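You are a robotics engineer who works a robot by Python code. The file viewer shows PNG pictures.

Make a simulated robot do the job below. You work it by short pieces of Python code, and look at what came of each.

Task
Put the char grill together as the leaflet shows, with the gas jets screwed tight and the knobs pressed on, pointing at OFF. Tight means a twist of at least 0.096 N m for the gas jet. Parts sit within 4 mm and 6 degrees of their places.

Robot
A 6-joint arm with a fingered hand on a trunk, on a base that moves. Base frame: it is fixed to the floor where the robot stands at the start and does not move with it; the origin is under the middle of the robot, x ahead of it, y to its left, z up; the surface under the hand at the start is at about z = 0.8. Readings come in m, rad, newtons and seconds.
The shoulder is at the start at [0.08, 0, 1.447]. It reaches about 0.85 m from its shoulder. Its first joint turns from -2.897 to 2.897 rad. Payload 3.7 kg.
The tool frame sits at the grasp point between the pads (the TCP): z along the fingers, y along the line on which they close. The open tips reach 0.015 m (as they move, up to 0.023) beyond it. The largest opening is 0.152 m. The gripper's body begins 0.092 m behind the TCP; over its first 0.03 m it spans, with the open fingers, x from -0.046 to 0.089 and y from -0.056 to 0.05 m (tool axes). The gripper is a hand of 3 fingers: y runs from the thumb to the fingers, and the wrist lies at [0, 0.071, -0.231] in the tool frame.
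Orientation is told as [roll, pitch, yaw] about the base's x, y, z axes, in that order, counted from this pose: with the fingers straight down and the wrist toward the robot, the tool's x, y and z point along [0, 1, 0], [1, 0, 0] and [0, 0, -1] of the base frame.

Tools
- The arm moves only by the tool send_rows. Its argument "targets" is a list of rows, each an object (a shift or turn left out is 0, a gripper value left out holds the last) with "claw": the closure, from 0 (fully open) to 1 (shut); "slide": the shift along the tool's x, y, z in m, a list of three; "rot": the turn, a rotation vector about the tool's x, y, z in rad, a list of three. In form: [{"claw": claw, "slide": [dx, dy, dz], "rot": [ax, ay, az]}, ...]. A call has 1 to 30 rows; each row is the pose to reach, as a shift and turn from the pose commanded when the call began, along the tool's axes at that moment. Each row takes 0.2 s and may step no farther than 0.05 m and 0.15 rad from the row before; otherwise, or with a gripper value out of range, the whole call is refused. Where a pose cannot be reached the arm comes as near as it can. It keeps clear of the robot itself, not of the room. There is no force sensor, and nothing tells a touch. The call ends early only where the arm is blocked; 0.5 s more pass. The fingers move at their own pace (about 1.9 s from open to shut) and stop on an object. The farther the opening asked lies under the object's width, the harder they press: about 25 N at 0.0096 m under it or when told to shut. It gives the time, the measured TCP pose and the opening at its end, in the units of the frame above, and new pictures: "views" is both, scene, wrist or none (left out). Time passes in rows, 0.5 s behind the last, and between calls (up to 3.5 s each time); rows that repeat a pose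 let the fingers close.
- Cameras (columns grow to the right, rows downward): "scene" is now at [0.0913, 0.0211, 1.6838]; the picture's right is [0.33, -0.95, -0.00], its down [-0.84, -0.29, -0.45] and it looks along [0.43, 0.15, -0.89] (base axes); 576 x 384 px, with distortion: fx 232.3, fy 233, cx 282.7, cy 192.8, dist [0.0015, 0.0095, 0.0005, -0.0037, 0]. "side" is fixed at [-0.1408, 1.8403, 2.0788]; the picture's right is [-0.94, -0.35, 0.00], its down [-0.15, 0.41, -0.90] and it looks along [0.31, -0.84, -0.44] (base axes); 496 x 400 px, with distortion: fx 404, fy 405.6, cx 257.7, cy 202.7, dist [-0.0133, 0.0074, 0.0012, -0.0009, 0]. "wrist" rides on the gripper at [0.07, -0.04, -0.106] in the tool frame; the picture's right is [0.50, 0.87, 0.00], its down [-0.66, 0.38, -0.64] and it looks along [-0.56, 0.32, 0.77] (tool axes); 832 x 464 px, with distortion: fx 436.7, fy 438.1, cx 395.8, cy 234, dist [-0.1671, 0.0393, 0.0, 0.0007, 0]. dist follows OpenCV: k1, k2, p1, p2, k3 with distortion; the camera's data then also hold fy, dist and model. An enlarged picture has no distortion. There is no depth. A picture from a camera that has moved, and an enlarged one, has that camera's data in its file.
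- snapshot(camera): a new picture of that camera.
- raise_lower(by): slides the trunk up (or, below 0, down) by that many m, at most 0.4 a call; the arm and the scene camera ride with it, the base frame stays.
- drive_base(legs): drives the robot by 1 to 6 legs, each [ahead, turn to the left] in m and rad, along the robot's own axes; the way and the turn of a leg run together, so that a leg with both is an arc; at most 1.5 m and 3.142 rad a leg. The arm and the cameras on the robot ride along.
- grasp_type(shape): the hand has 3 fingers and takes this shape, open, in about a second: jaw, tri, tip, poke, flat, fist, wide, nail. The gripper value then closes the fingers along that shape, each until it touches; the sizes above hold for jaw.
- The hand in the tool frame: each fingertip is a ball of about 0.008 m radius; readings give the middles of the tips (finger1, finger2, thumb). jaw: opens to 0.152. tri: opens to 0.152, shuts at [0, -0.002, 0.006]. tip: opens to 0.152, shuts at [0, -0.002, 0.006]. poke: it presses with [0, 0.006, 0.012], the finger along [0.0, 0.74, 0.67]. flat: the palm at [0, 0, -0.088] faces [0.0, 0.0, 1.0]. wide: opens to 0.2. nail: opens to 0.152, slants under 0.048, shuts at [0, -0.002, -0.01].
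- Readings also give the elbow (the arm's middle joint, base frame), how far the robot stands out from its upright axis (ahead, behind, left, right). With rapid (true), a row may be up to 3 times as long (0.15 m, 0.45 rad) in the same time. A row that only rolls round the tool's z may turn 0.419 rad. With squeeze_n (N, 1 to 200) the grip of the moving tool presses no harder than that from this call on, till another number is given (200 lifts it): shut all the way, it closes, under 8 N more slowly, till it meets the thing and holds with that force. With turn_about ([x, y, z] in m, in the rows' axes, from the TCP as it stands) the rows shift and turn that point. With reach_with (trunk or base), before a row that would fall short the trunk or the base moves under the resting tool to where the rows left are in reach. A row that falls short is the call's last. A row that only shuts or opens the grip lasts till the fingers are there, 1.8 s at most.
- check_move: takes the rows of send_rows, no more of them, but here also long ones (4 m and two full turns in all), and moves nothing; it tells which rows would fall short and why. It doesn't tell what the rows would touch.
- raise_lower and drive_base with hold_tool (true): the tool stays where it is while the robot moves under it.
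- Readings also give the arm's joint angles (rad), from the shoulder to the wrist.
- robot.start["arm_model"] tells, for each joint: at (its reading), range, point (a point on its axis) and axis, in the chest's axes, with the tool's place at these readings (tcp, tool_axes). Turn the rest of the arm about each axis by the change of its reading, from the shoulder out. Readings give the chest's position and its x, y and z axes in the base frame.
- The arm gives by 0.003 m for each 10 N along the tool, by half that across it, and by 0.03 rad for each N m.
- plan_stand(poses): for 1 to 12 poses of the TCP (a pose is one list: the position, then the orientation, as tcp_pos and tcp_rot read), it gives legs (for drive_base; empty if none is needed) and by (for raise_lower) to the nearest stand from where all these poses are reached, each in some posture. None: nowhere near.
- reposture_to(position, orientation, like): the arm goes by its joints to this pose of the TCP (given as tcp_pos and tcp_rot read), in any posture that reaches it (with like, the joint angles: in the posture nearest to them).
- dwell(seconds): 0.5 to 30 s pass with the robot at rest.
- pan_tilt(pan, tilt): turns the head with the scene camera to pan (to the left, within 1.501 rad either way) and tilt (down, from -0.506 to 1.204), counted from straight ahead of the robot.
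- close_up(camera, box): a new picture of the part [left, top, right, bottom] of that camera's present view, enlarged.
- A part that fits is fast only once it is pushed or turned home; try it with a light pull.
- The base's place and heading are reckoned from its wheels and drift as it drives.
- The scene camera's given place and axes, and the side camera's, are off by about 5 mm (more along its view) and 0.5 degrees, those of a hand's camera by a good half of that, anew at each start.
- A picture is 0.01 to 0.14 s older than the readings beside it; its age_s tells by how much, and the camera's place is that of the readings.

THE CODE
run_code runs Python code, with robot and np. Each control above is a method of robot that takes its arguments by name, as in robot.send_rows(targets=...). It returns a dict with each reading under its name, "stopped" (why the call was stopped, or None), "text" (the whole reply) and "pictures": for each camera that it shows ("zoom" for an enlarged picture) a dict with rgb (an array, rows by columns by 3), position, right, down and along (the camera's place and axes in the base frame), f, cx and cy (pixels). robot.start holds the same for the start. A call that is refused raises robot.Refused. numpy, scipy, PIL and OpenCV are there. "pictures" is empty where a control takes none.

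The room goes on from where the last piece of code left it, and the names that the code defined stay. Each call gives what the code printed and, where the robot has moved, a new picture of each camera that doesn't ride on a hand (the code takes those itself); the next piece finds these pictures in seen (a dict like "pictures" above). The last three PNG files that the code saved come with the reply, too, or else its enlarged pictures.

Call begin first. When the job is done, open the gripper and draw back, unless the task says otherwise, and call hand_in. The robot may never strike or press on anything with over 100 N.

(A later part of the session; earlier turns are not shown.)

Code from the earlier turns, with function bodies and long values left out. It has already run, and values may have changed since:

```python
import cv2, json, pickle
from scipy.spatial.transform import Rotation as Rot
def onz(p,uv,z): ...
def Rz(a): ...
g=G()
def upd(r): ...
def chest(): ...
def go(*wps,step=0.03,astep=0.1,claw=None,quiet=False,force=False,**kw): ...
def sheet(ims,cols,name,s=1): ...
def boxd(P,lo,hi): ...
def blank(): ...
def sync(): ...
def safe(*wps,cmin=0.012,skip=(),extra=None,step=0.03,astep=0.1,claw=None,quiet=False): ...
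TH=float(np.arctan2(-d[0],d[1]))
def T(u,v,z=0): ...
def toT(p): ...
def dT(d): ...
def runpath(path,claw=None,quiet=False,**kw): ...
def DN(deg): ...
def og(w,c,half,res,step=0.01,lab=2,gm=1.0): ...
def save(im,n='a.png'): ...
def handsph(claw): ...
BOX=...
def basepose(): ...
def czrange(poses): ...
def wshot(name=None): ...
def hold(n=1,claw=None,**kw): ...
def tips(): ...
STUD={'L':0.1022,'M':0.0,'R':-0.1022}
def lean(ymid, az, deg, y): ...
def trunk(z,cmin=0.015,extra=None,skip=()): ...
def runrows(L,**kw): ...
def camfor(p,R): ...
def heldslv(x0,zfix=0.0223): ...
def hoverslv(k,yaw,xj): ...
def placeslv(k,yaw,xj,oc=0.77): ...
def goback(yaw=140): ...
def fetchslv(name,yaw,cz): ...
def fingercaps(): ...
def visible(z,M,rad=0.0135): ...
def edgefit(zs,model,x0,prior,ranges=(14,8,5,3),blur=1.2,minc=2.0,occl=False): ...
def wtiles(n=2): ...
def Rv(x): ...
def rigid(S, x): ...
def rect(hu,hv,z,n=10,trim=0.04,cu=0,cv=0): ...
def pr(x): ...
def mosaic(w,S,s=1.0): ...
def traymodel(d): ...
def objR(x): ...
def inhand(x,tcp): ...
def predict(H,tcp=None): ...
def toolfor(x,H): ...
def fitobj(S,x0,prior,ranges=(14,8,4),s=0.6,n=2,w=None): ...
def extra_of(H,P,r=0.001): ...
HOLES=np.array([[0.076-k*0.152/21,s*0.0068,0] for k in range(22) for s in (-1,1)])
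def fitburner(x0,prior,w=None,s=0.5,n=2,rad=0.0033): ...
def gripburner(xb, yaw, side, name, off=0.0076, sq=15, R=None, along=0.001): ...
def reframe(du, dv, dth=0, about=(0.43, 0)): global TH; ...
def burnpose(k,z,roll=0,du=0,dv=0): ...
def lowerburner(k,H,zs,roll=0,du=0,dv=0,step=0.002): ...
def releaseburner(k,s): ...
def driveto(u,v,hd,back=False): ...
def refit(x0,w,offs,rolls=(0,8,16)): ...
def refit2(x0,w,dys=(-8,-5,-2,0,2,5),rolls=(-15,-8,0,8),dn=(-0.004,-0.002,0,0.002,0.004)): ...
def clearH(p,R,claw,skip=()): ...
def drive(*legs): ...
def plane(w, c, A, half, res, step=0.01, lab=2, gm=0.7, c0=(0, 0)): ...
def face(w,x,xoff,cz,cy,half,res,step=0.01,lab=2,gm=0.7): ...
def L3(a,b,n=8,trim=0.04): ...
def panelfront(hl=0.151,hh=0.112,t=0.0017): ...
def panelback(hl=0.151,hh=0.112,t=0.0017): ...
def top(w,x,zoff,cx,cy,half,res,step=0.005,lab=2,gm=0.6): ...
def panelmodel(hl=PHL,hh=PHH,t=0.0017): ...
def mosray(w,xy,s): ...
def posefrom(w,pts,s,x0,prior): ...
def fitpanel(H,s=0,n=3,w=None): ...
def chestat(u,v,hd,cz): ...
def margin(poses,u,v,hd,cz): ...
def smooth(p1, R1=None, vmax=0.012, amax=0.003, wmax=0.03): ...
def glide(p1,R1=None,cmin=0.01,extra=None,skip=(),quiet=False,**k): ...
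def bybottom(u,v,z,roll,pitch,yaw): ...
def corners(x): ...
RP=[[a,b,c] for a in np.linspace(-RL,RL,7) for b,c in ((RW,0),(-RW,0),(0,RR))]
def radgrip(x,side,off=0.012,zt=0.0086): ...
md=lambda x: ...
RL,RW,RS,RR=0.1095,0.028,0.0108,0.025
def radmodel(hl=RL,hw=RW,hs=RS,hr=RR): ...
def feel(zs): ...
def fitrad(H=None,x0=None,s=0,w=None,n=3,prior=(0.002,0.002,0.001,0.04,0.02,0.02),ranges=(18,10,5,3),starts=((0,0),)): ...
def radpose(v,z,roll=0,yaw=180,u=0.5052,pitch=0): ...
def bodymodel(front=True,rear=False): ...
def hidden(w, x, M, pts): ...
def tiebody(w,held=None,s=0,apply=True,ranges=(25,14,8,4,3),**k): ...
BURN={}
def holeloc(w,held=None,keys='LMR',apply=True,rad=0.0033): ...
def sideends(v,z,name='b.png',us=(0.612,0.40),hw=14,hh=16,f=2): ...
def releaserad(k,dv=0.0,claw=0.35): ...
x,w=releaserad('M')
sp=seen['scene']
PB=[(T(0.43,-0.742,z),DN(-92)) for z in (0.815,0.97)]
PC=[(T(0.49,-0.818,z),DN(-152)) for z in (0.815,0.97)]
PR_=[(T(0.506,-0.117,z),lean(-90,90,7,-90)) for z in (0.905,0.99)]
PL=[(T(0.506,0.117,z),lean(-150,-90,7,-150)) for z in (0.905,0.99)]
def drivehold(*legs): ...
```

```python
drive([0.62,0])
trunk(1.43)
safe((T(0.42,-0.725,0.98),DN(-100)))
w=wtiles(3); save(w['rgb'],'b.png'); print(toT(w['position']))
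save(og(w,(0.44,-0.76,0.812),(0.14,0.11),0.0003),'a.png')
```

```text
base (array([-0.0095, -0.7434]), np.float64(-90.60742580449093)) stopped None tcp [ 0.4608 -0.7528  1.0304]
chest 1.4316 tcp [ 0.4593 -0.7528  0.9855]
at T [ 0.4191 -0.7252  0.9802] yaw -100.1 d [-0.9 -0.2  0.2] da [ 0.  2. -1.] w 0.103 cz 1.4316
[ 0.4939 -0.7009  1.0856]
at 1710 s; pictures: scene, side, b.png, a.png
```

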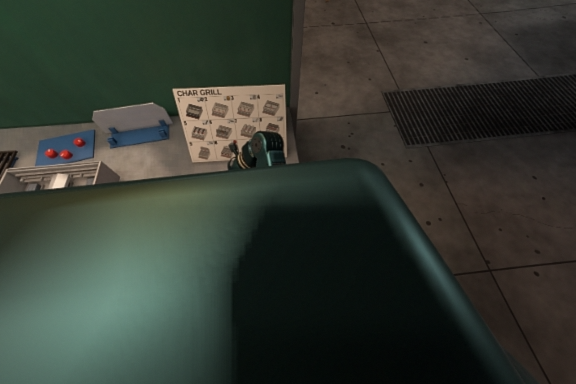

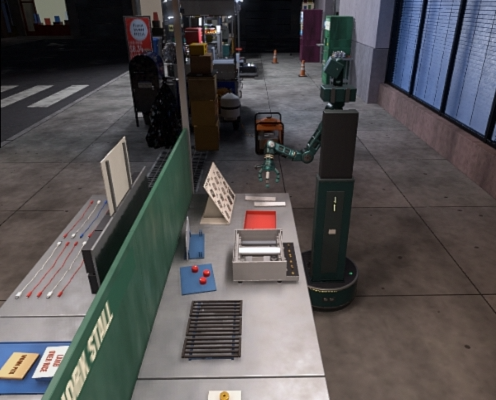

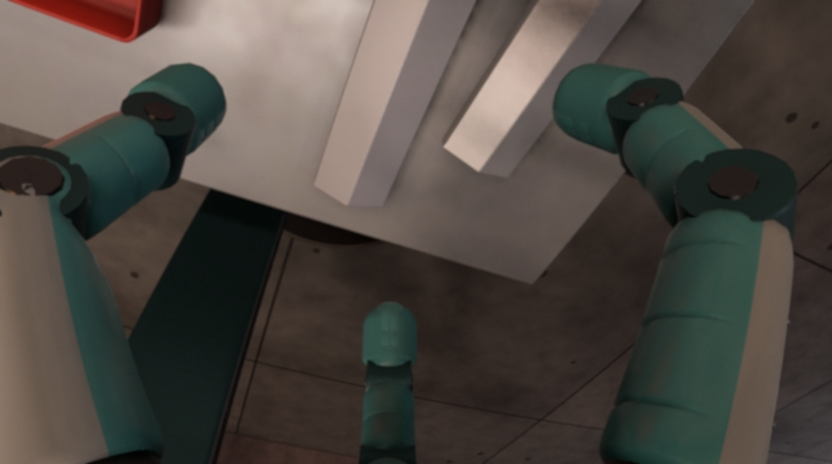

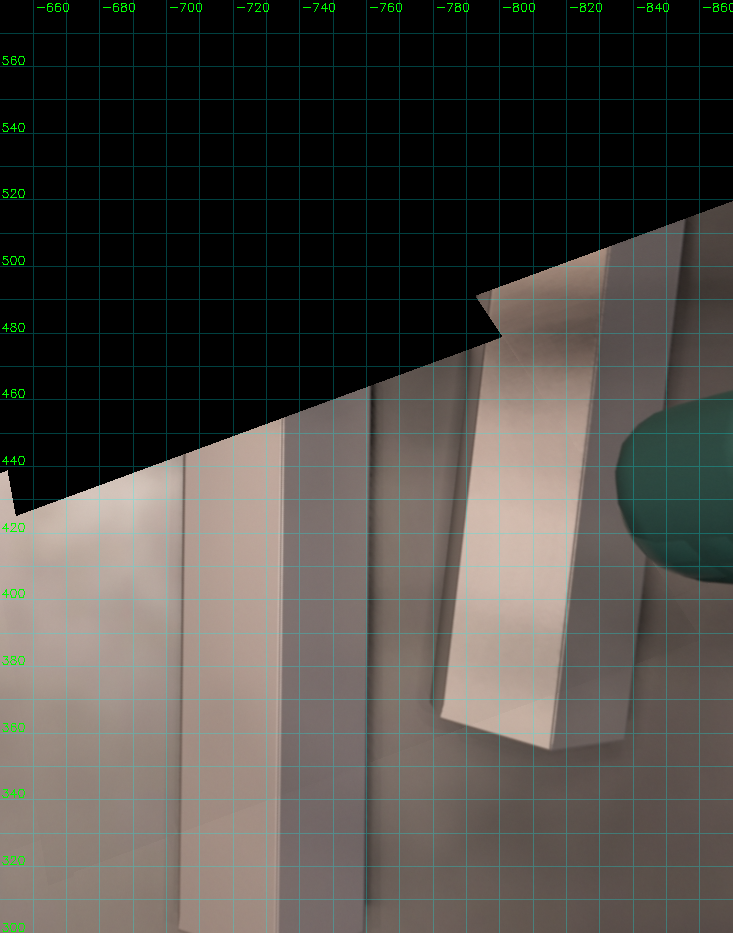

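```python
_,xB,_=fitrad(x0=np.r_[0.4095,-0.733,0.8015,0,0,np.radians(179.3)],w=w,prior=(0.004,0.003,0.0003,0.002,0.002,0.02),ranges=(10,5,3))
_,xC,_=fitrad(x0=np.r_[0.470,-0.823,0.8015,0,0,np.radians(173.2)],w=w,prior=(0.004,0.003,0.0003,0.002,0.002,0.02),ranges=(10,5,3),s=0.4)
yC=np.degrees(xC[5])-180
PC=[(radgrip(xC,-90+yC)+[0,0,z],DN(-90+yC)) for z in (0,0.05,0.14)]
for v in (-0.743,-0.78,-0.82): print(v,[margin(PC,-0.01,v,-90,cz)[0] for cz in (1.35,1.38,1.4,1.42,1.44)])
print(czrange(PC))
```

```text
radiant [ 408.3 -733.2  797.5] mm, [ -1.13   0.   179.3 ] deg (0.08, 45) sd [0.4 0.1 0.5 4.7 2.  1. ] in hand [ -9.5   9.7 183.1] 
radiant [ 468.2 -824.6  796.6] mm, [  0.03  -0.   173.35] deg (0.13, 35) sd [0.4 0.3 0.7 2.  2.  1.6] in hand [ 65.5  89.2 183.8] 
-0.743 [0.05, 0.11, 0.16, -1, -1]
-0.78 [0.08, 0.15, 0.2, 0.05, -1]
-0.82 [0.13, 0.2, 0.25, 0.13, -1]
[(1.35, 0.05), (1.36, 0.07), (1.37, 0.09), (1.38, 0.12), (1.39, 0.14), (1.4, 0.16), (1.41, 0.14)]
at 1710 s; pictures: a.png
```

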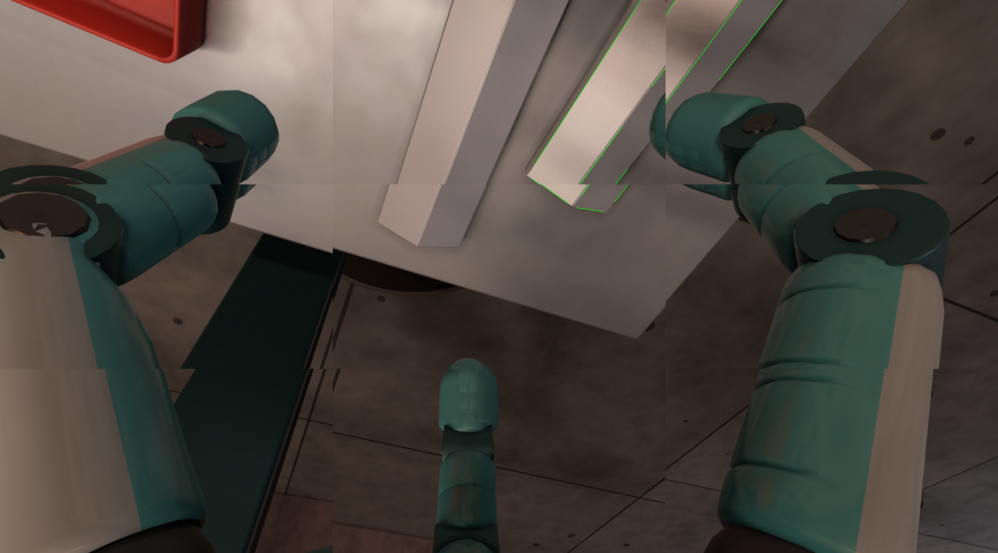

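```python
trunk(1.395)
ONT=(0.003,0.003,0.00005,0.0003,0.0003,0.02)
_,xC,_=fitrad(x0=np.r_[0.470,-0.823,0.801,0,0,np.radians(173.3)],w=w,prior=ONT,ranges=(10,5,3))
yC=np.degrees(xC[5])-180; Rg=DN(-90+yC)
safe((radgrip(xC,-90+yC)+[0,0,0.05],Rg),claw=0.33); wshot()
_,xC,w=fitrad(x0=xC,prior=ONT,ranges=(14,8,4,3),s=0.5)
yC=np.degrees(xC[5])-180; Rg=DN(-90+yC)
```

```text
chest 1.3937 tcp [ 0.4202 -0.7255  0.9445]
radiant [ 470.4 -822.7  801. ] mm, [ -0.     0.   173.48] deg (0.38, 35) sd [0.1 0.1 0.1 0.3 0.3 2.1] in hand [ 67.3  87.  179.5] 
at T [ 0.4692 -0.8335  0.8658] yaw -96.6 d [0.1 1.1 0.2] da [ 5. -2. -2.] w 0.103 cz 1.3937
radiant [ 467.4 -822.6  798.3] mm, [ -0.     0.   173.41] deg (0.51, 49) sd [0.3 0.  0.2 0.3 0.3 0.7] in hand [ -2.7 -11.   67.4]
at 1712 s; pictures: scene, side, a.png
```

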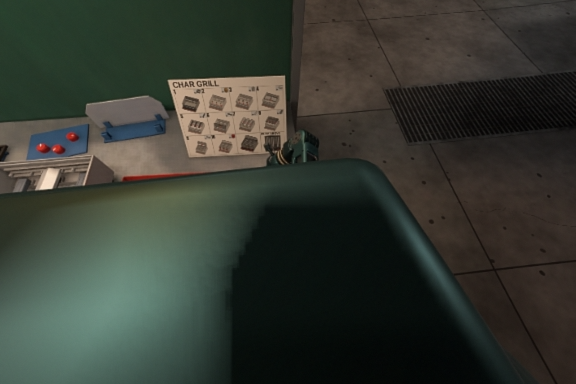

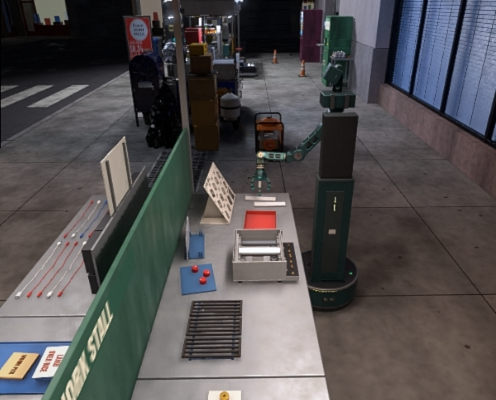

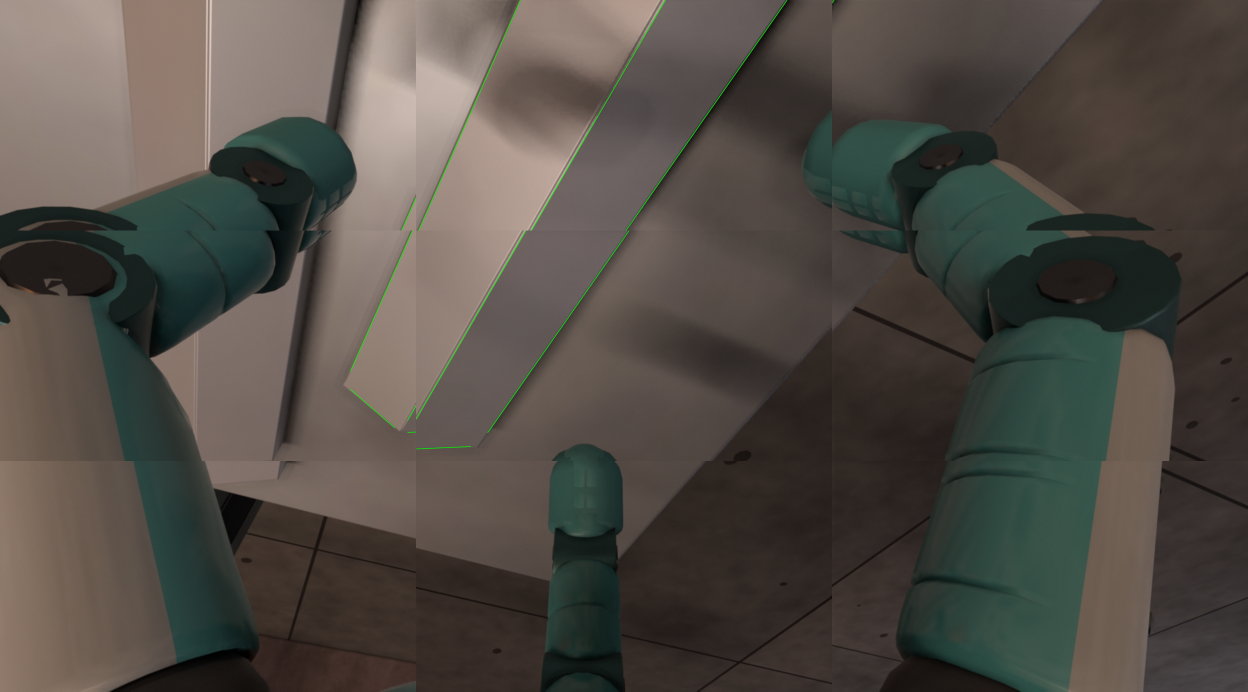

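```python
xC=np.r_[0.470,-0.8226,0.801,0,0,np.radians(173.43)]
pg=radgrip(xC,-90+yC,off=0.013)
p=pg.copy(); p[2]=0.823
go((p,Rg),step=0.007); wshot()
def feel(zs):
    g.free=False; out=[]
    for zz in zs:
        p=g.p.copy(); p[2]=zz; go((p,None),step=0.002,quiet=True); wshot()
        e=(g.cp[2]-zz)*1000; out.append((zz,g.cp[2])); print('cmd %.1f'%(zz*1000),'meas %.1f'%(g.cp[2]*1000),'give %.1f'%e)
        if e>2.2: break
    return out
o=feel([0.820,0.818,0.8165,0.815,0.8135,0.812])
wshot('a.png')
```

```text
at T [ 0.4686 -0.8361  0.8228] yaw -96.6 d [ 0.  -0.6 -0.2] da [-5.  2.  0.] w 0.103 cz 1.3937
cmd 820.0 meas 819.9 give -0.1
cmd 818.0 meas 818.0 give -0.0
cmd 816.5 meas 816.2 give -0.3
cmd 815.0 meas 815.2 give 0.2
cmd 813.5 meas 814.6 give 1.1
cmd 812.0 meas 814.5 give 2.5
at 1717 s; pictures: scene, side, a.png
```

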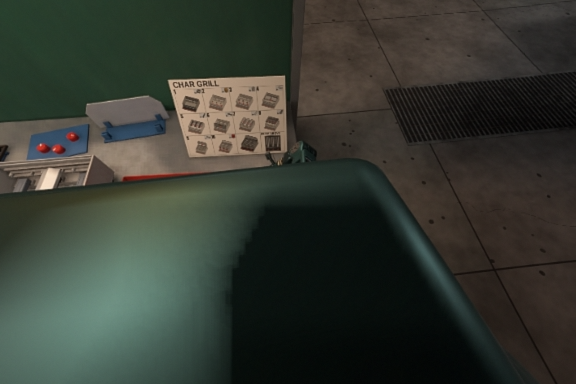

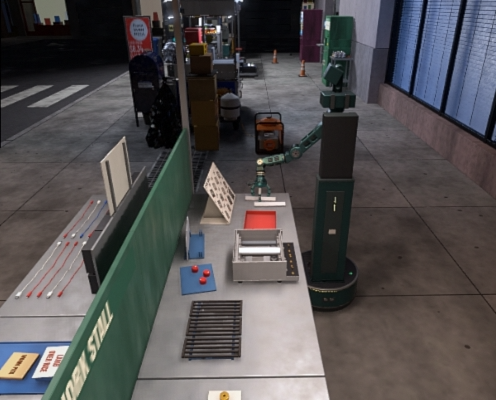

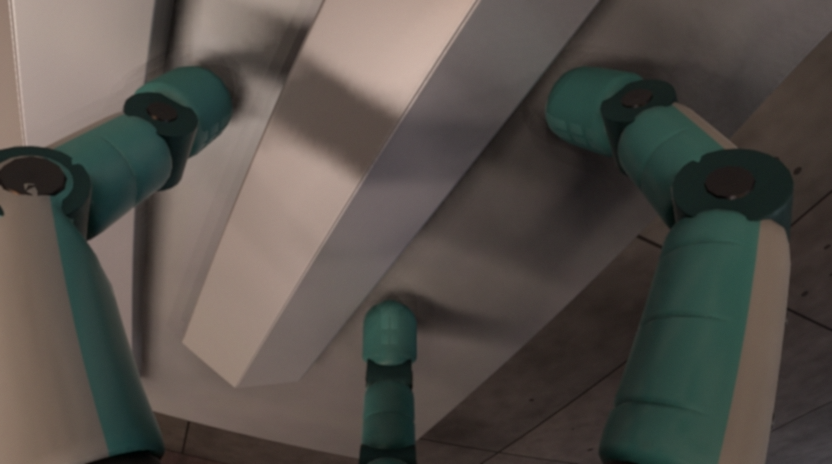

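```python
def griprad(x0,z):
    p=g.p.copy(); p[2]=z; go((p,None),step=0.002,quiet=True)
    hold(6,1.0,squeeze_n=12); hold(6); print(tips()); g.claw=0.55
    H,x,w=fitrad(x0=x0,starts=((0,0),(-0.004,0),(0.004,0)),prior=(0.003,0.003,0.001,0.02,0.01,0.03))
    go((g.p+[0,0,0.009],None),step=0.002,quiet=True); g.free=True
    H,x,w=fitrad(H); 
    p0=g.p.copy(); go((p0+[0,0,0.012],None),(p0,None),step=0.012,quiet=True); upd(robot.dwell(seconds=2)); print(tips())
    H,x,w=fitrad(H,s=0.5); return H
H=griprad(np.r_[0.470,-0.821,0.7995,0,0,xC[5]],0.814)
```

```text
tips [[31.3, 18.1, 5.6], [-30.6, 16.6, 4.2], [-0.1, -49.3, 4.9]] circle c [ 1.  -8.8] r 40.5 w 69.9
radiant [ 467.3 -819.9  800.7] mm, [ -0.57   0.82 173.61] deg (0.43, 45) sd [0.7 0.1 0.2 2.4 3.  0.9] in hand [ -1.7 -16.6  14.1] 
radiant [ 468.3 -819.3  808.4] mm, [ -0.32   0.59 173.5 ] deg (0.61, 46) sd [0.7 0.1 0.2 2.4 3.  0.8] in hand [ -1.6 -16.6  14.4] change [ 0.1 -0.   0.3] [ 0.1 -0.2 -0. ]
tips [[31.3, 18.1, 5.6], [-30.5, 17.8, 5.2], [-0.4, -49.0, 7.0]] circle c [ 0.5 -8.4] r 40.6 w 69.8
radiant [ 468.2 -819.2  808.1] mm, [ -0.4    0.2  173.49] deg (0.53, 45) sd [0.7 0.1 0.2 2.4 3.1 0.9] in hand [ -1.8 -16.6  14.6] change [-0.1  0.   0.2] [-0.1 -0.4 -0. ]
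at 1727 s; pictures: scene, side, a.png
```

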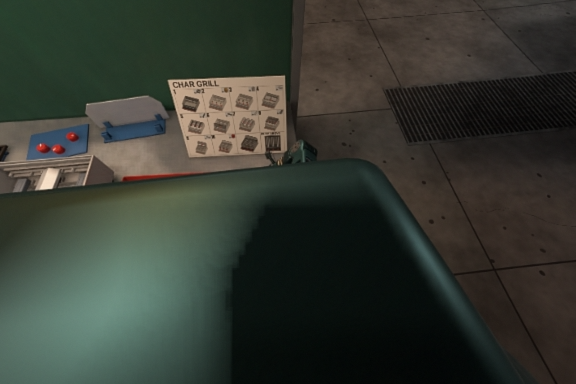

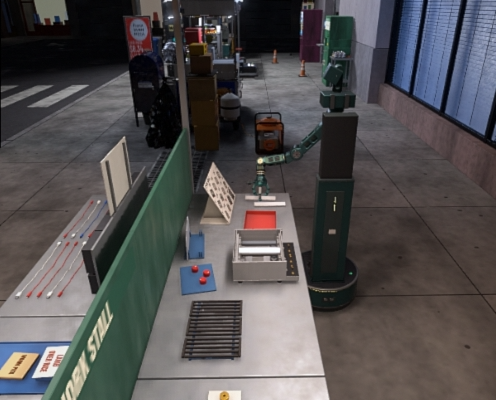

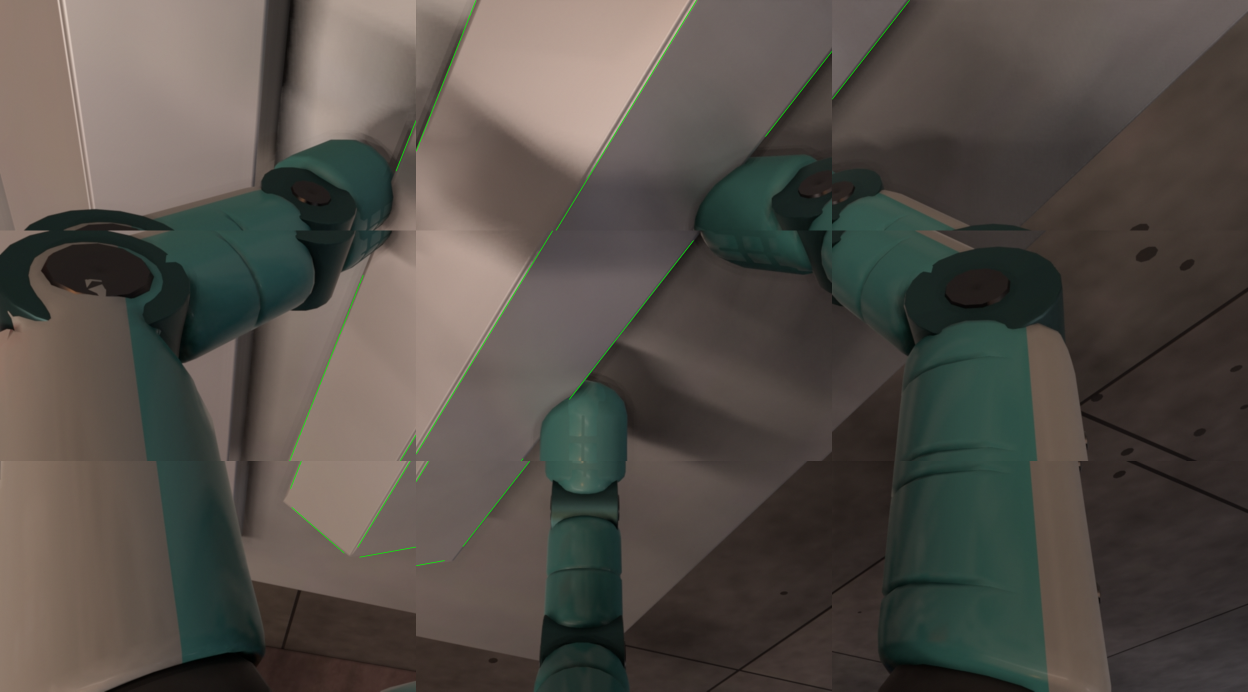

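```python
ex=extra_of(H,RP)
glide(g.p+[0,0,0.13],extra=ex,skip=('table',),vmax=0.015,quiet=True)
trunk(1.44)
glide(T(0.48,-0.66,0.995),DN(-92),extra=ex,vmax=0.015)
drive([-0.61,0]); print(tips())
H,x,w=fitrad(H,s=0.5)
holeloc(w,(x,RP),keys='LR',apply=False)
```

```text
chest 1.4393 tcp [ 0.4691 -0.8382  0.9975]
at T [ 0.4778 -0.6577  0.9957] yaw -92.2 d [-2.2  2.3  0.7] da [-2.  1. -3.] w 0.0695 cz 1.4393
base (array([-0.0009, -0.1328]), np.float64(-91.352270938161)) stopped None tcp [ 0.4899 -0.0509  0.9962]
tips [[31.3, 18.1, 5.6], [-29.4, 17.3, 5.7], [-0.5, -50.5, 6.3]] circle c [ 1.3 -9.7] r 40.9 w 69.5
radiant [493.8 -34.5 981.8] mm, [ -0.78  -0.69 177.16] deg (0.21, 46) sd [0.5 0.  0.1 2.1 2.3 0.6] in hand [  2.6 -16.9  14.4] change [ 4.4 -0.3 -0.2] [-0.4 -0.7 -0.3]
holeloc shift [-0.6 -1.8 -0.6] rot 0.37 n [np.int64(4), np.int64(4)] res 0.14
at 1740 s; pictures: scene, side, a.png
```

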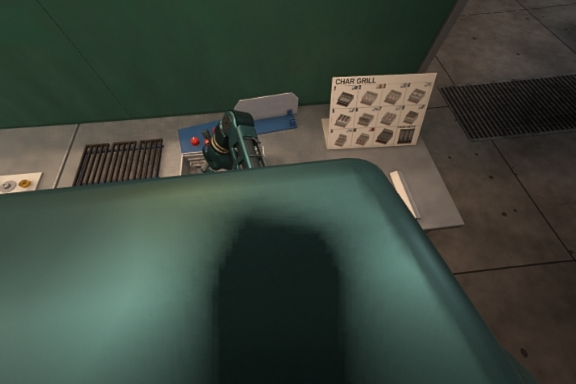

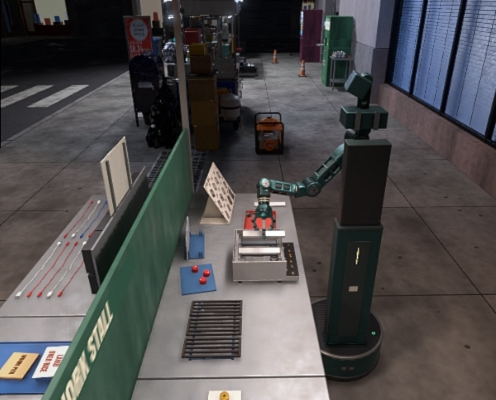

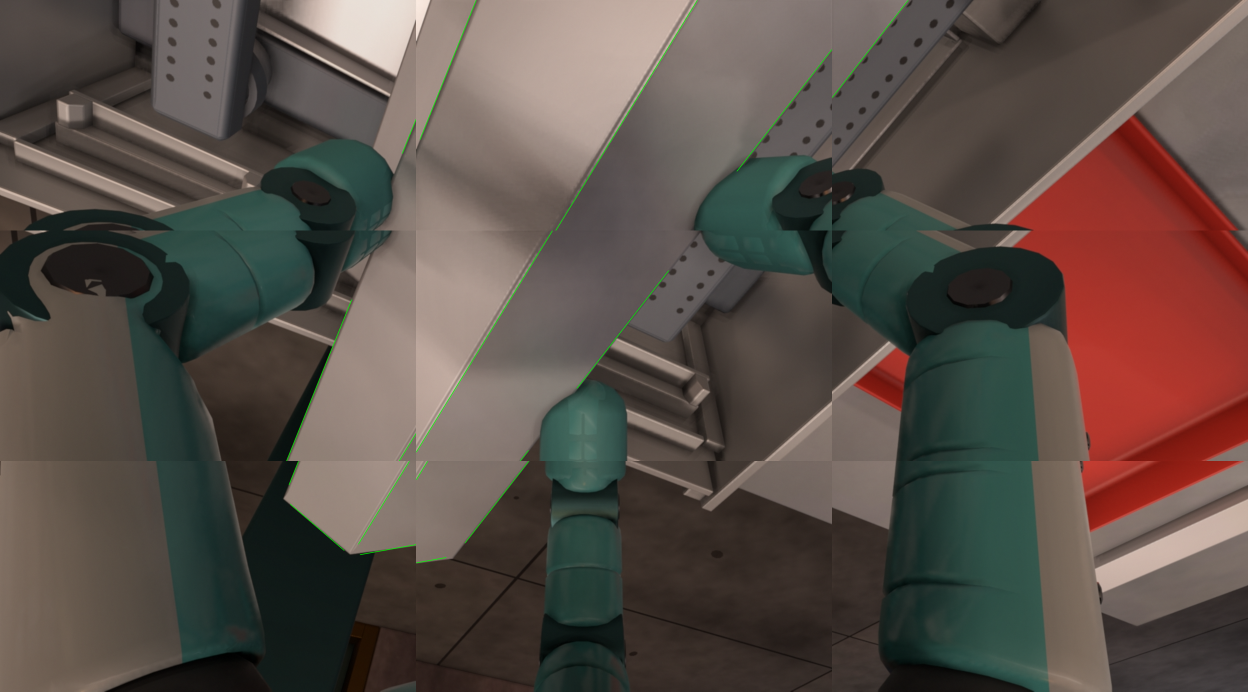

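```python
def drawholes(w,c,half,res):
    im=og(w,c,half,res,0.01,2,0.7); Hh,Ww=im.shape[:2]
    for k in 'LMR':
        for P in BURN[k][:3]+HOLES@Rv(BURN[k][3:6]).T:
            cv2.circle(im,(int((Ww-1)/2-(P[1]-c[1])/res),int((Hh-1)/2-(P[0]-c[0])/res)),int(0.0015/res),(255,0,0),1)
    return im
sheet([drawholes(w,(0.46,0.102,0.8857),(0.06,0.035),0.00015),drawholes(w,(0.46,-0.102,0.8857),(0.06,0.035),0.00015),drawholes(w,(0.55,-0.102,0.8857),(0.06,0.035),0.00015)],3,'a.png')
```

```text
at 1740 s; pictures: a.png
```

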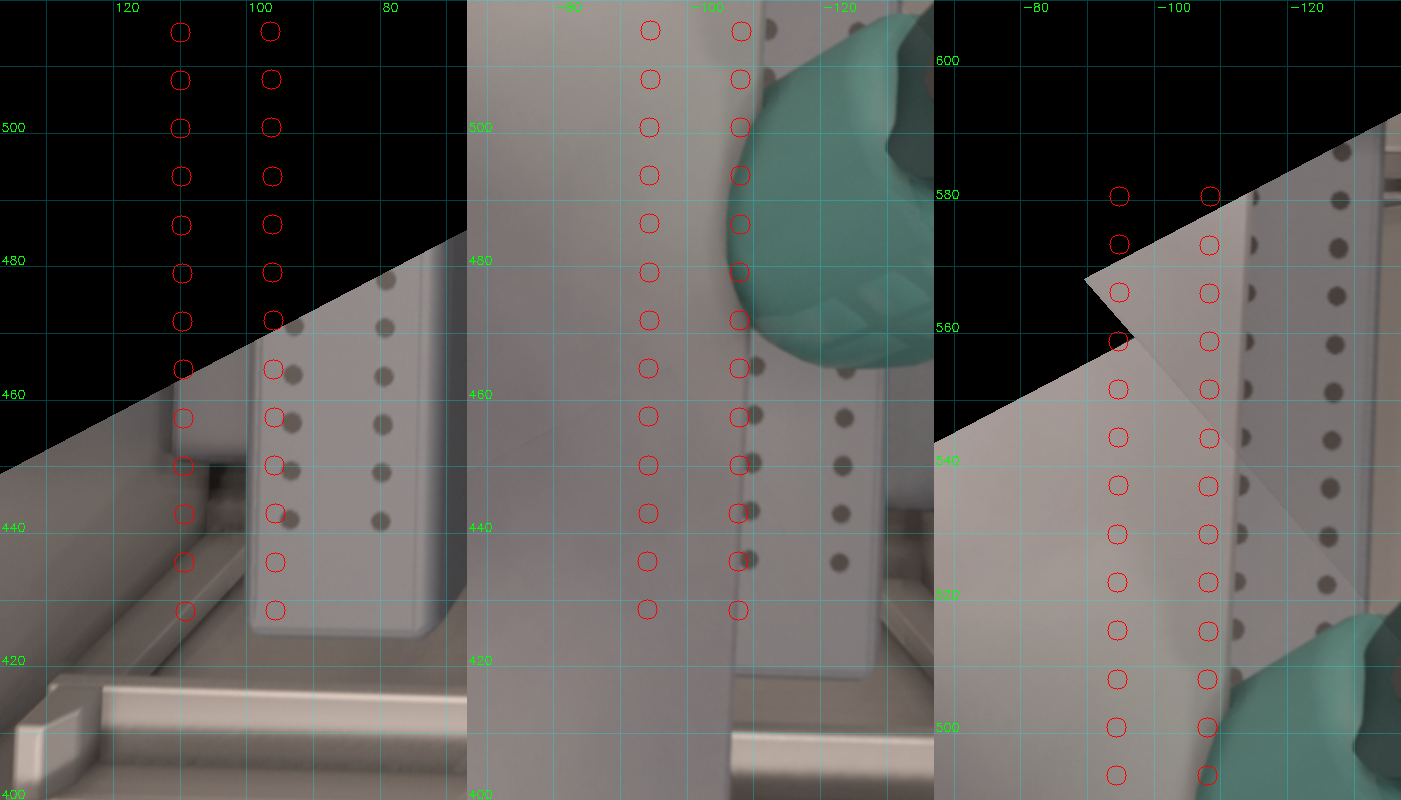

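```python
reframe(0.0103,-0.0155,-1.77,about=(0.4284,0))
x=predict(H,w['tcp']); holeloc(w,(x,RP),keys='LR')
def handnow():
    # hand spheres from the measured finger tips
    F=np.array(g.r['fingertips']); P=list(handsph(0.5)[:5])
    for i,(f,a) in enumerate(zip(F,np.radians([30,150,270]))):
        cl=1-(f@[np.cos(a),np.sin(a),0]-0.008)/0.076; P+=list(handsph(cl)[5+6*i:11+6*i])
    return np.array(P)
def clearS(p,R,Hs,skip=()):
    P=toT(p+Hs[:,:3]@R.T); out={}
    for k,(lo,hi) in BOX.items():
        if k in skip: continue
        d=boxd(P,lo,hi)-Hs[:,3]; out[k]=(round(float(d.min())*1000,1),int(d.argmin()))
    return sorted(out.items(),key=lambda t:t[1][0])[:3]
def sidepose(k,z,roll,du=0,dv=0):
    # z: height of the inner skirt's lower edge; the outer side is raised by roll
    s=np.sign(STUD[k]); x=radpose(0,0,-s*roll,u=0.506+du); d=Rv(x[3:6])@[0,s*RW,0]
    x[1]=STUD[k]-s*RW+dv-d[1]; x[2]=z-d[2]; return x
for ro in (4,6,8,10):
    xt=sidepose('R',0.8915,ro); p,R=toolfor(xt,H); print(ro,pr(xt),dT(R[:,2]).round(3),clearS(p,R,handnow()),clearS(p+Rz(TH)@[0,0.004,0.001],R,handsph(0.44))[:1])
print(czrange([toolfor(sidepose('R',z,8),H) for z in (0.8915,0.96)]))
blank()
```

```text
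holeloc shift [ 0.   0.1 -0.4] rot 0.01 n [np.int64(7), np.int64(20)] res 0.04
4 [ 506.  -102.1  893.5] mm, [  4.   0. 180.] deg [ 0.009 -0.085 -0.996] [('wallR', (-0.2, 7)), ('bR', (13.9, 17)), ('rM', (16.7, 19))] [('wallR', (-0.9, 13))]
6 [ 506.  -102.   894.4] mm, [  6.   0. 180.] deg [ 0.009 -0.119 -0.993] [('wallR', (1.9, 13)), ('bR', (14.0, 17)), ('rM', (15.1, 19))] [('wallR', (1.4, 13))]
8 [ 506.  -101.9  895.4] mm, [  8.   0. 180.] deg [ 0.009 -0.154 -0.988] [('wallR', (4.3, 13)), ('rM', (13.6, 19)), ('bR', (14.0, 17))] [('wallR', (3.7, 12))]
10 [ 506.  -101.8  896.4] mm, [ 10.   0. 180.] deg [ 0.009 -0.188 -0.982] [('wallR', (6.8, 13)), ('rM', (12.0, 19)), ('bR', (14.1, 17))] [('wallR', (5.0, 12))]
[(1.33, 0.05), (1.34, 0.07), (1.35, 0.09), (1.36, 0.12), (1.37, 0.14), (1.38, 0.17), (1.39, 0.19), (1.4, 0.22), (1.41, 0.25), (1.42, 0.27), (1.43, 0.3), (1.44, 0.33), (1.45, 0.37), (1.46, 0.29), (1.47, 0.16)]
at 1740 s; pictures: a.png
```

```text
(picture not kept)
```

```python
roll=8; H=(np.array([0.001,H[0][1],H[0][2]]),H[1]); ex=extra_of(H,RP)
glide(*toolfor(sidepose('R',0.96,roll),H),extra=ex,cmin=0.005)
H1,x,w=fitrad(H); H=(np.array([0.001,H1[0][1],H1[0][2]]),H1[1])
glide(*toolfor(sidepose('R',0.9235,roll),H),cmin=0.003,vmax=0.006)
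H1,x,w=fitrad(H,s=0.5); holeloc(w,(x,RP),keys='LR',apply=False); print(pr(sidepose('R',0.9235,roll)))
SOFF=np.array([0,0.]); sideends(-0.09,0.925,us=(0.606,0.395))
```

```text
at T [ 0.505  -0.117   0.9818] yaw -90.0 d [ 0.  -0.6  1.1] da [-3. -5. -4.] w 0.0695 cz 1.4383
radiant [ 505.9 -102.7  964.5] mm, [  9.51   0.7  180.  ] deg (0.44, 45) sd [0.6 0.1 0.1 2.3 2.4 1.1] in hand [  0.8 -16.6  14.5] change [-0.2  0.3  0.1] [1.4 0.6 0. ]
at T [ 0.5043 -0.1158  0.9435] yaw -89.5 d [-0.8  0.8 -0.4] da [-2.  3.  5.] w 0.0695 cz 1.4383
radiant [ 504.4 -102.1  926.7] mm, [   9.16    0.14 -179.74] deg (0.27, 45) sd [0.7 0.1 0.1 2.  2.9 1.3] in hand [ -0.5 -16.5  15.1] change [-1.5  0.1  0.6] [1.1 0.2 0.1]
holeloc: too few 0
[ 506.  -101.9  927.4] mm, [  8.   0. 180.] deg
at 1746 s; pictures: scene, side, a.png, b.png
```

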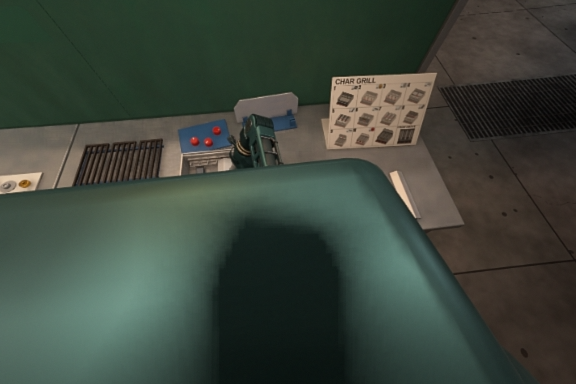

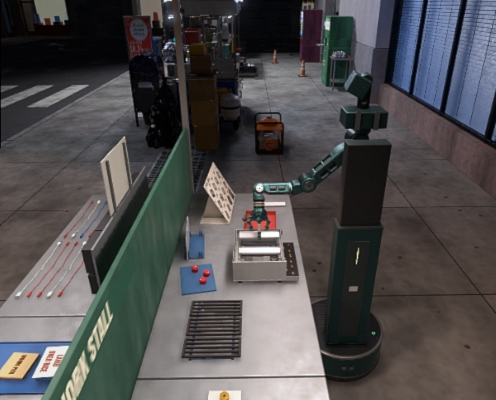

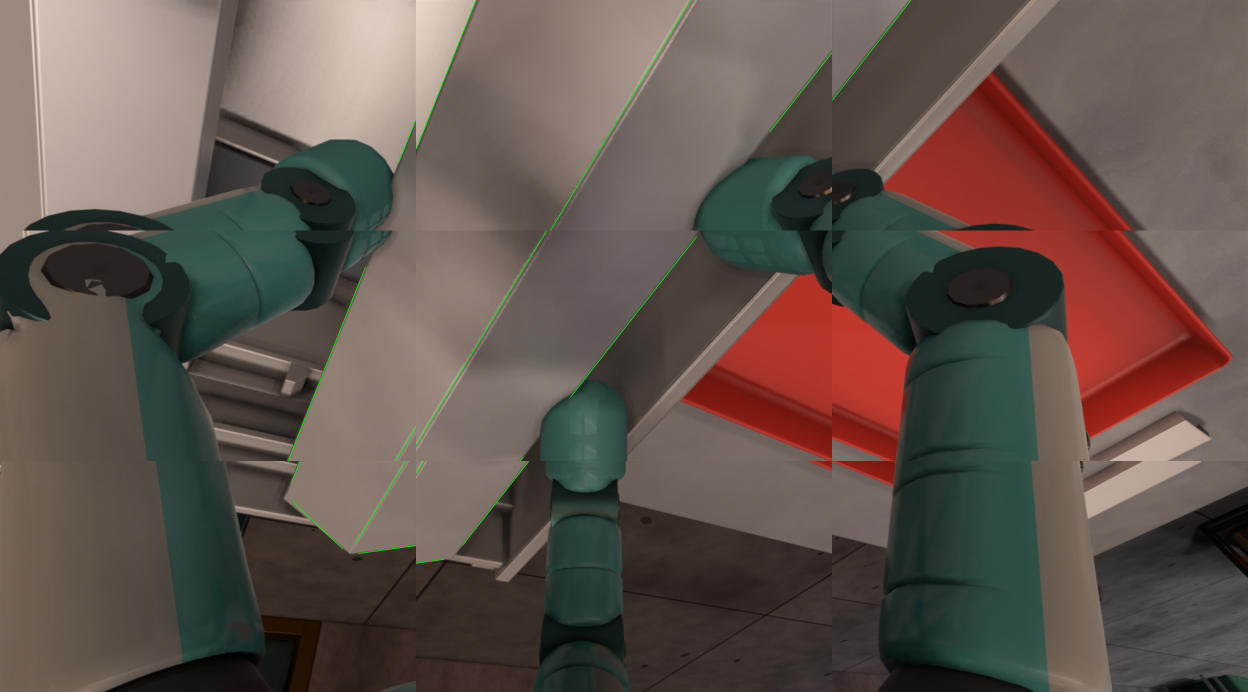

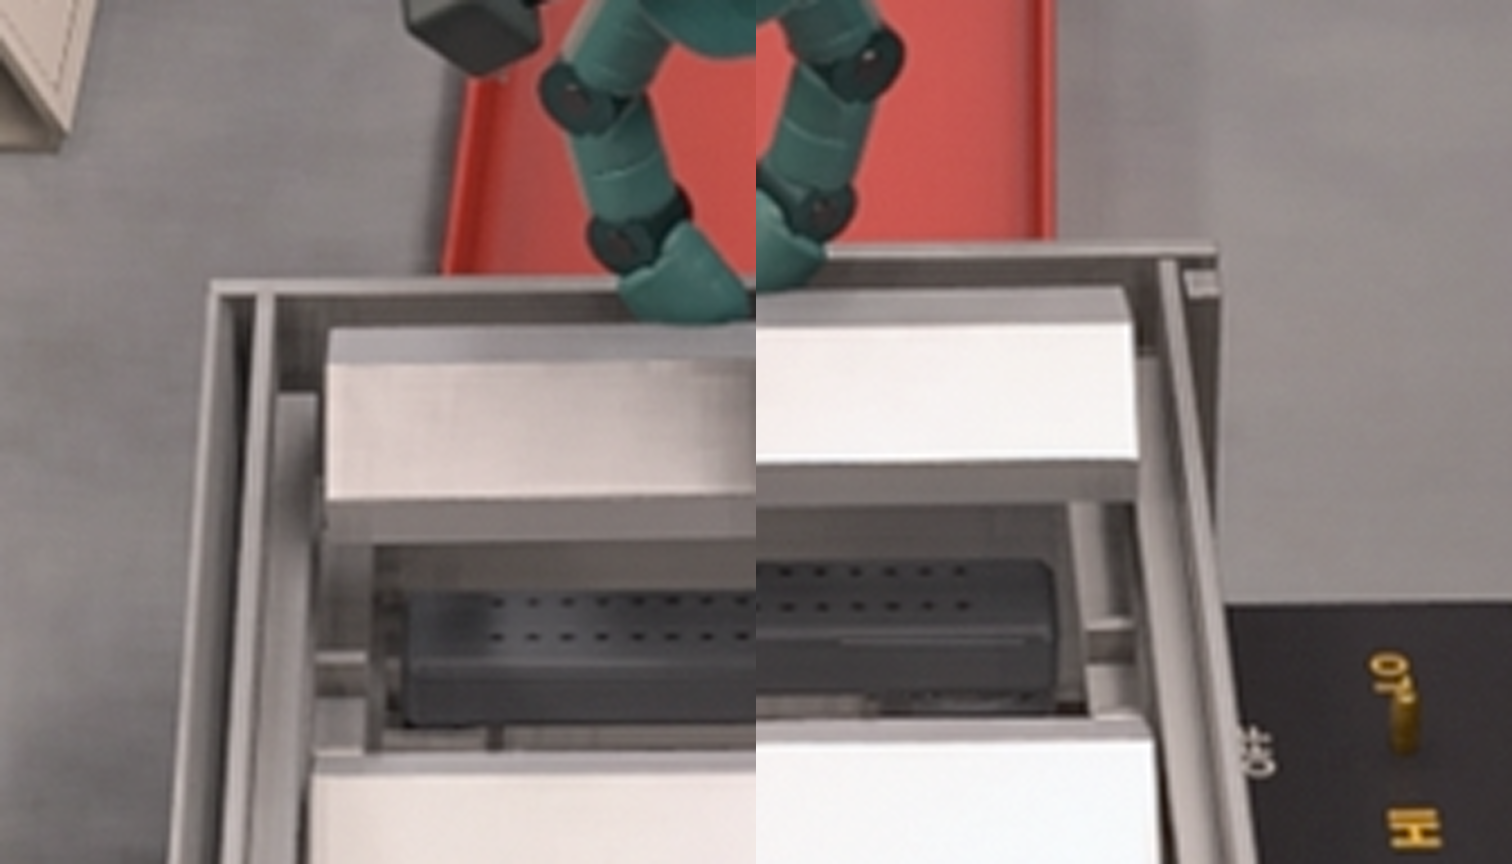

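```python
glide(g.p+Rz(TH)@[0.0022,0,0],cmin=0.002,vmax=0.002)
sideends(-0.09,0.925,us=(0.606,0.395))
```

```text
at T [ 0.5063 -0.1157  0.9439] yaw -89.5 d [-0.9  0.8  0.1] da [-2.  3.  3.] w 0.0695 cz 1.4383
at 1746 s; pictures: scene, side, b.png
```

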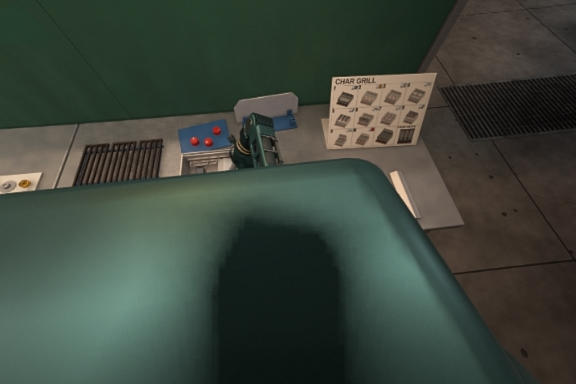

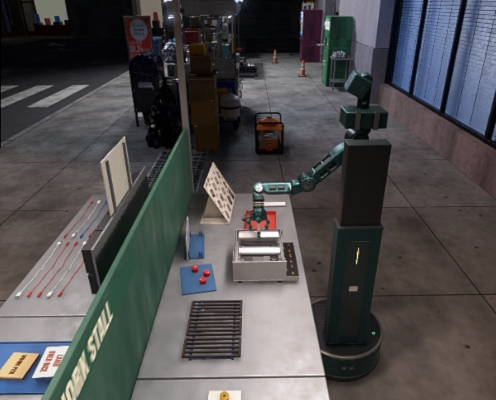

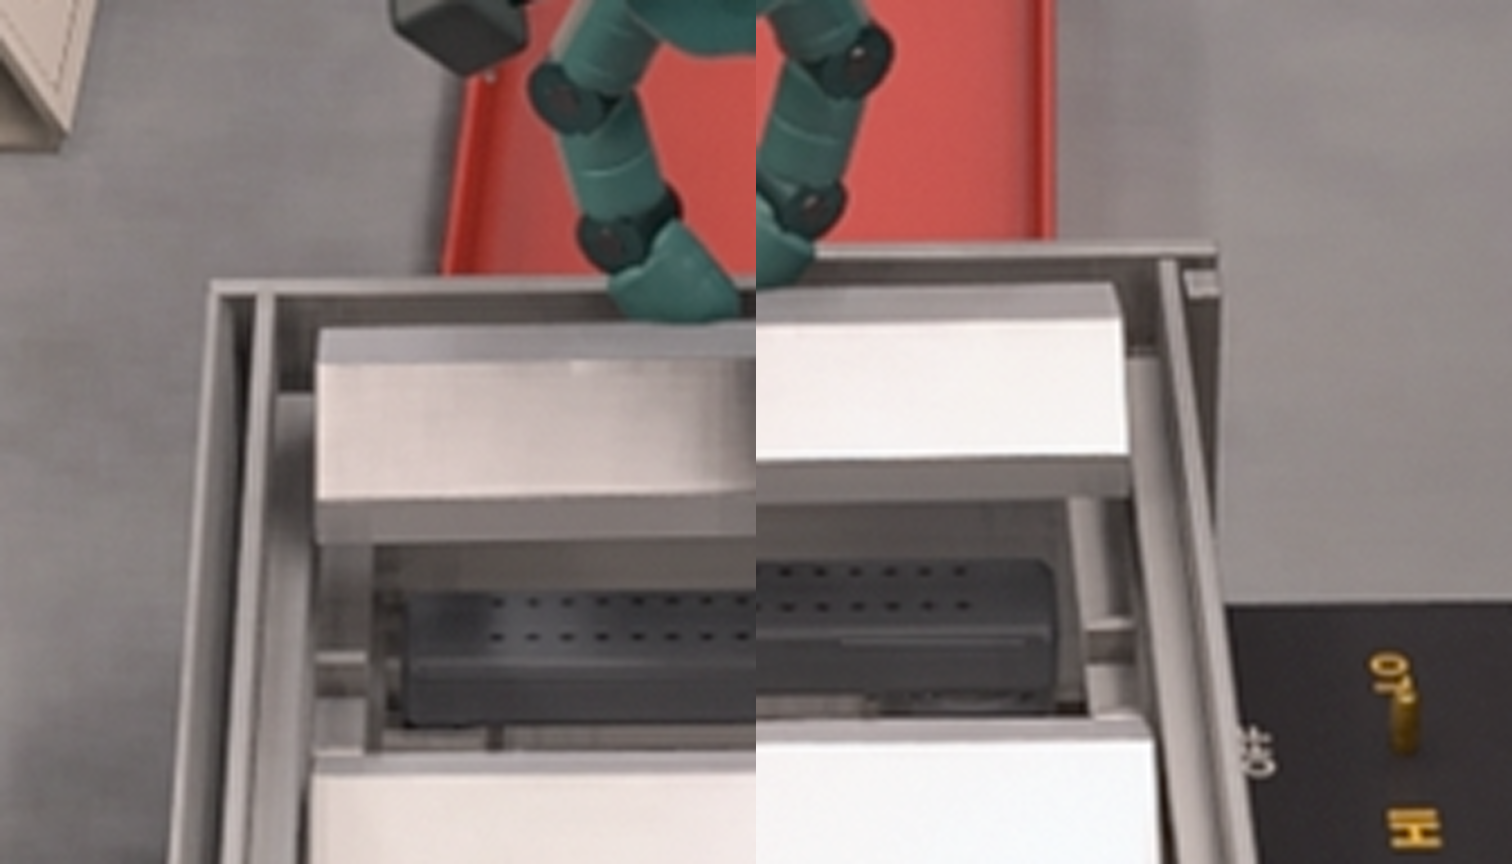

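```python
def lowerrad(H,dzs):
    p=g.p.copy(); g.free=False
    for dz in dzs:
        runpath(smooth(p+[0,0,-dz],vmax=0.002,amax=0.001),quiet=True); H1,x,w=fitrad(H); e=g.cp[2]-g.p[2]; print('   dz',dz,'give',(dT(g.cp-g.p)*1000).round(1))
        ch=np.degrees(Rot.from_matrix(H[1].T@H1[1]).as_rotvec())
        if abs(ch[1])>1.5 or e>0.0013: break
    return x,w
H=H1
x,w=lowerrad(H,(0.008,0.019,0.027,0.030,0.032,0.0335))
sideends(-0.09,0.905,us=(0.606,0.395)); wshot('a.png')
```

```text
radiant [ 506.8 -101.8  917.7] mm, [   9.13   -0.44 -179.76] deg (0.41, 44) sd [0.5 0.1 0.1 2.3 2.9 1. ] in hand [  0.4 -16.6  15. ] change [ 0.9 -0.1 -0.1] [-0.2 -0.4 -0.1]
   dz 0.008 give [-0.5  0.1 -1.1]
radiant [ 507.4 -101.5  908. ] mm, [   9.2    -0.34 -179.71] deg (0.34, 44) sd [0.5 0.1 0.1 2.3 2.4 1. ] in hand [  0.6 -16.5  14.9] change [ 1.1 -0.  -0.1] [-0.1 -0.3 -0.1]
   dz 0.019 give [-0.1  0.4  0.1]
radiant [ 506.7 -101.7  899.3] mm, [   9.34   -0.12 -179.69] deg (0.21, 44) sd [0.7 0.1 0.1 2.1 2.9 1.3] in hand [ -0.1 -16.5  15. ] change [ 0.4 -0.  -0.1] [ 0.  -0.2 -0.1]
   dz 0.027 give [-0.1  0.3 -0.5]
radiant [ 505.7 -101.4  897.4] mm, [   9.28   -0.3  -179.75] deg (0.35, 44) sd [0.6 0.1 0.1 2.2 2.6 1.2] in hand [  0.2 -16.5  15. ] change [ 0.7 -0.  -0.1] [ 0.  -0.2 -0.1]
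   dz 0.03 give [-1.4  0.6  0.6]
radiant [ 506.7 -101.7  894.3] mm, [   9.16   -0.09 -179.71] deg (0.33, 44) sd [0.6 0.1 0.1 2.4 2.5 1.1] in hand [  0.4 -16.6  14.9] change [ 0.9 -0.1 -0.2] [-0.1 -0.1 -0.1]
   dz 0.032 give [-0.5  0.2 -0.6]
radiant [ 506.8 -100.3  894.3] mm, [   8.89    0.17 -179.67] deg (0.34, 44) sd [0.6 0.1 0.1 2.3 2.5 1.1] in hand [  0.3 -16.6  14.8] change [ 0.8 -0.1 -0.3] [-0.3  0.  -0.1]
   dz 0.0335 give [-0.4  1.5  0.8]
at 1756 s; pictures: scene, side, b.png, a.png
```

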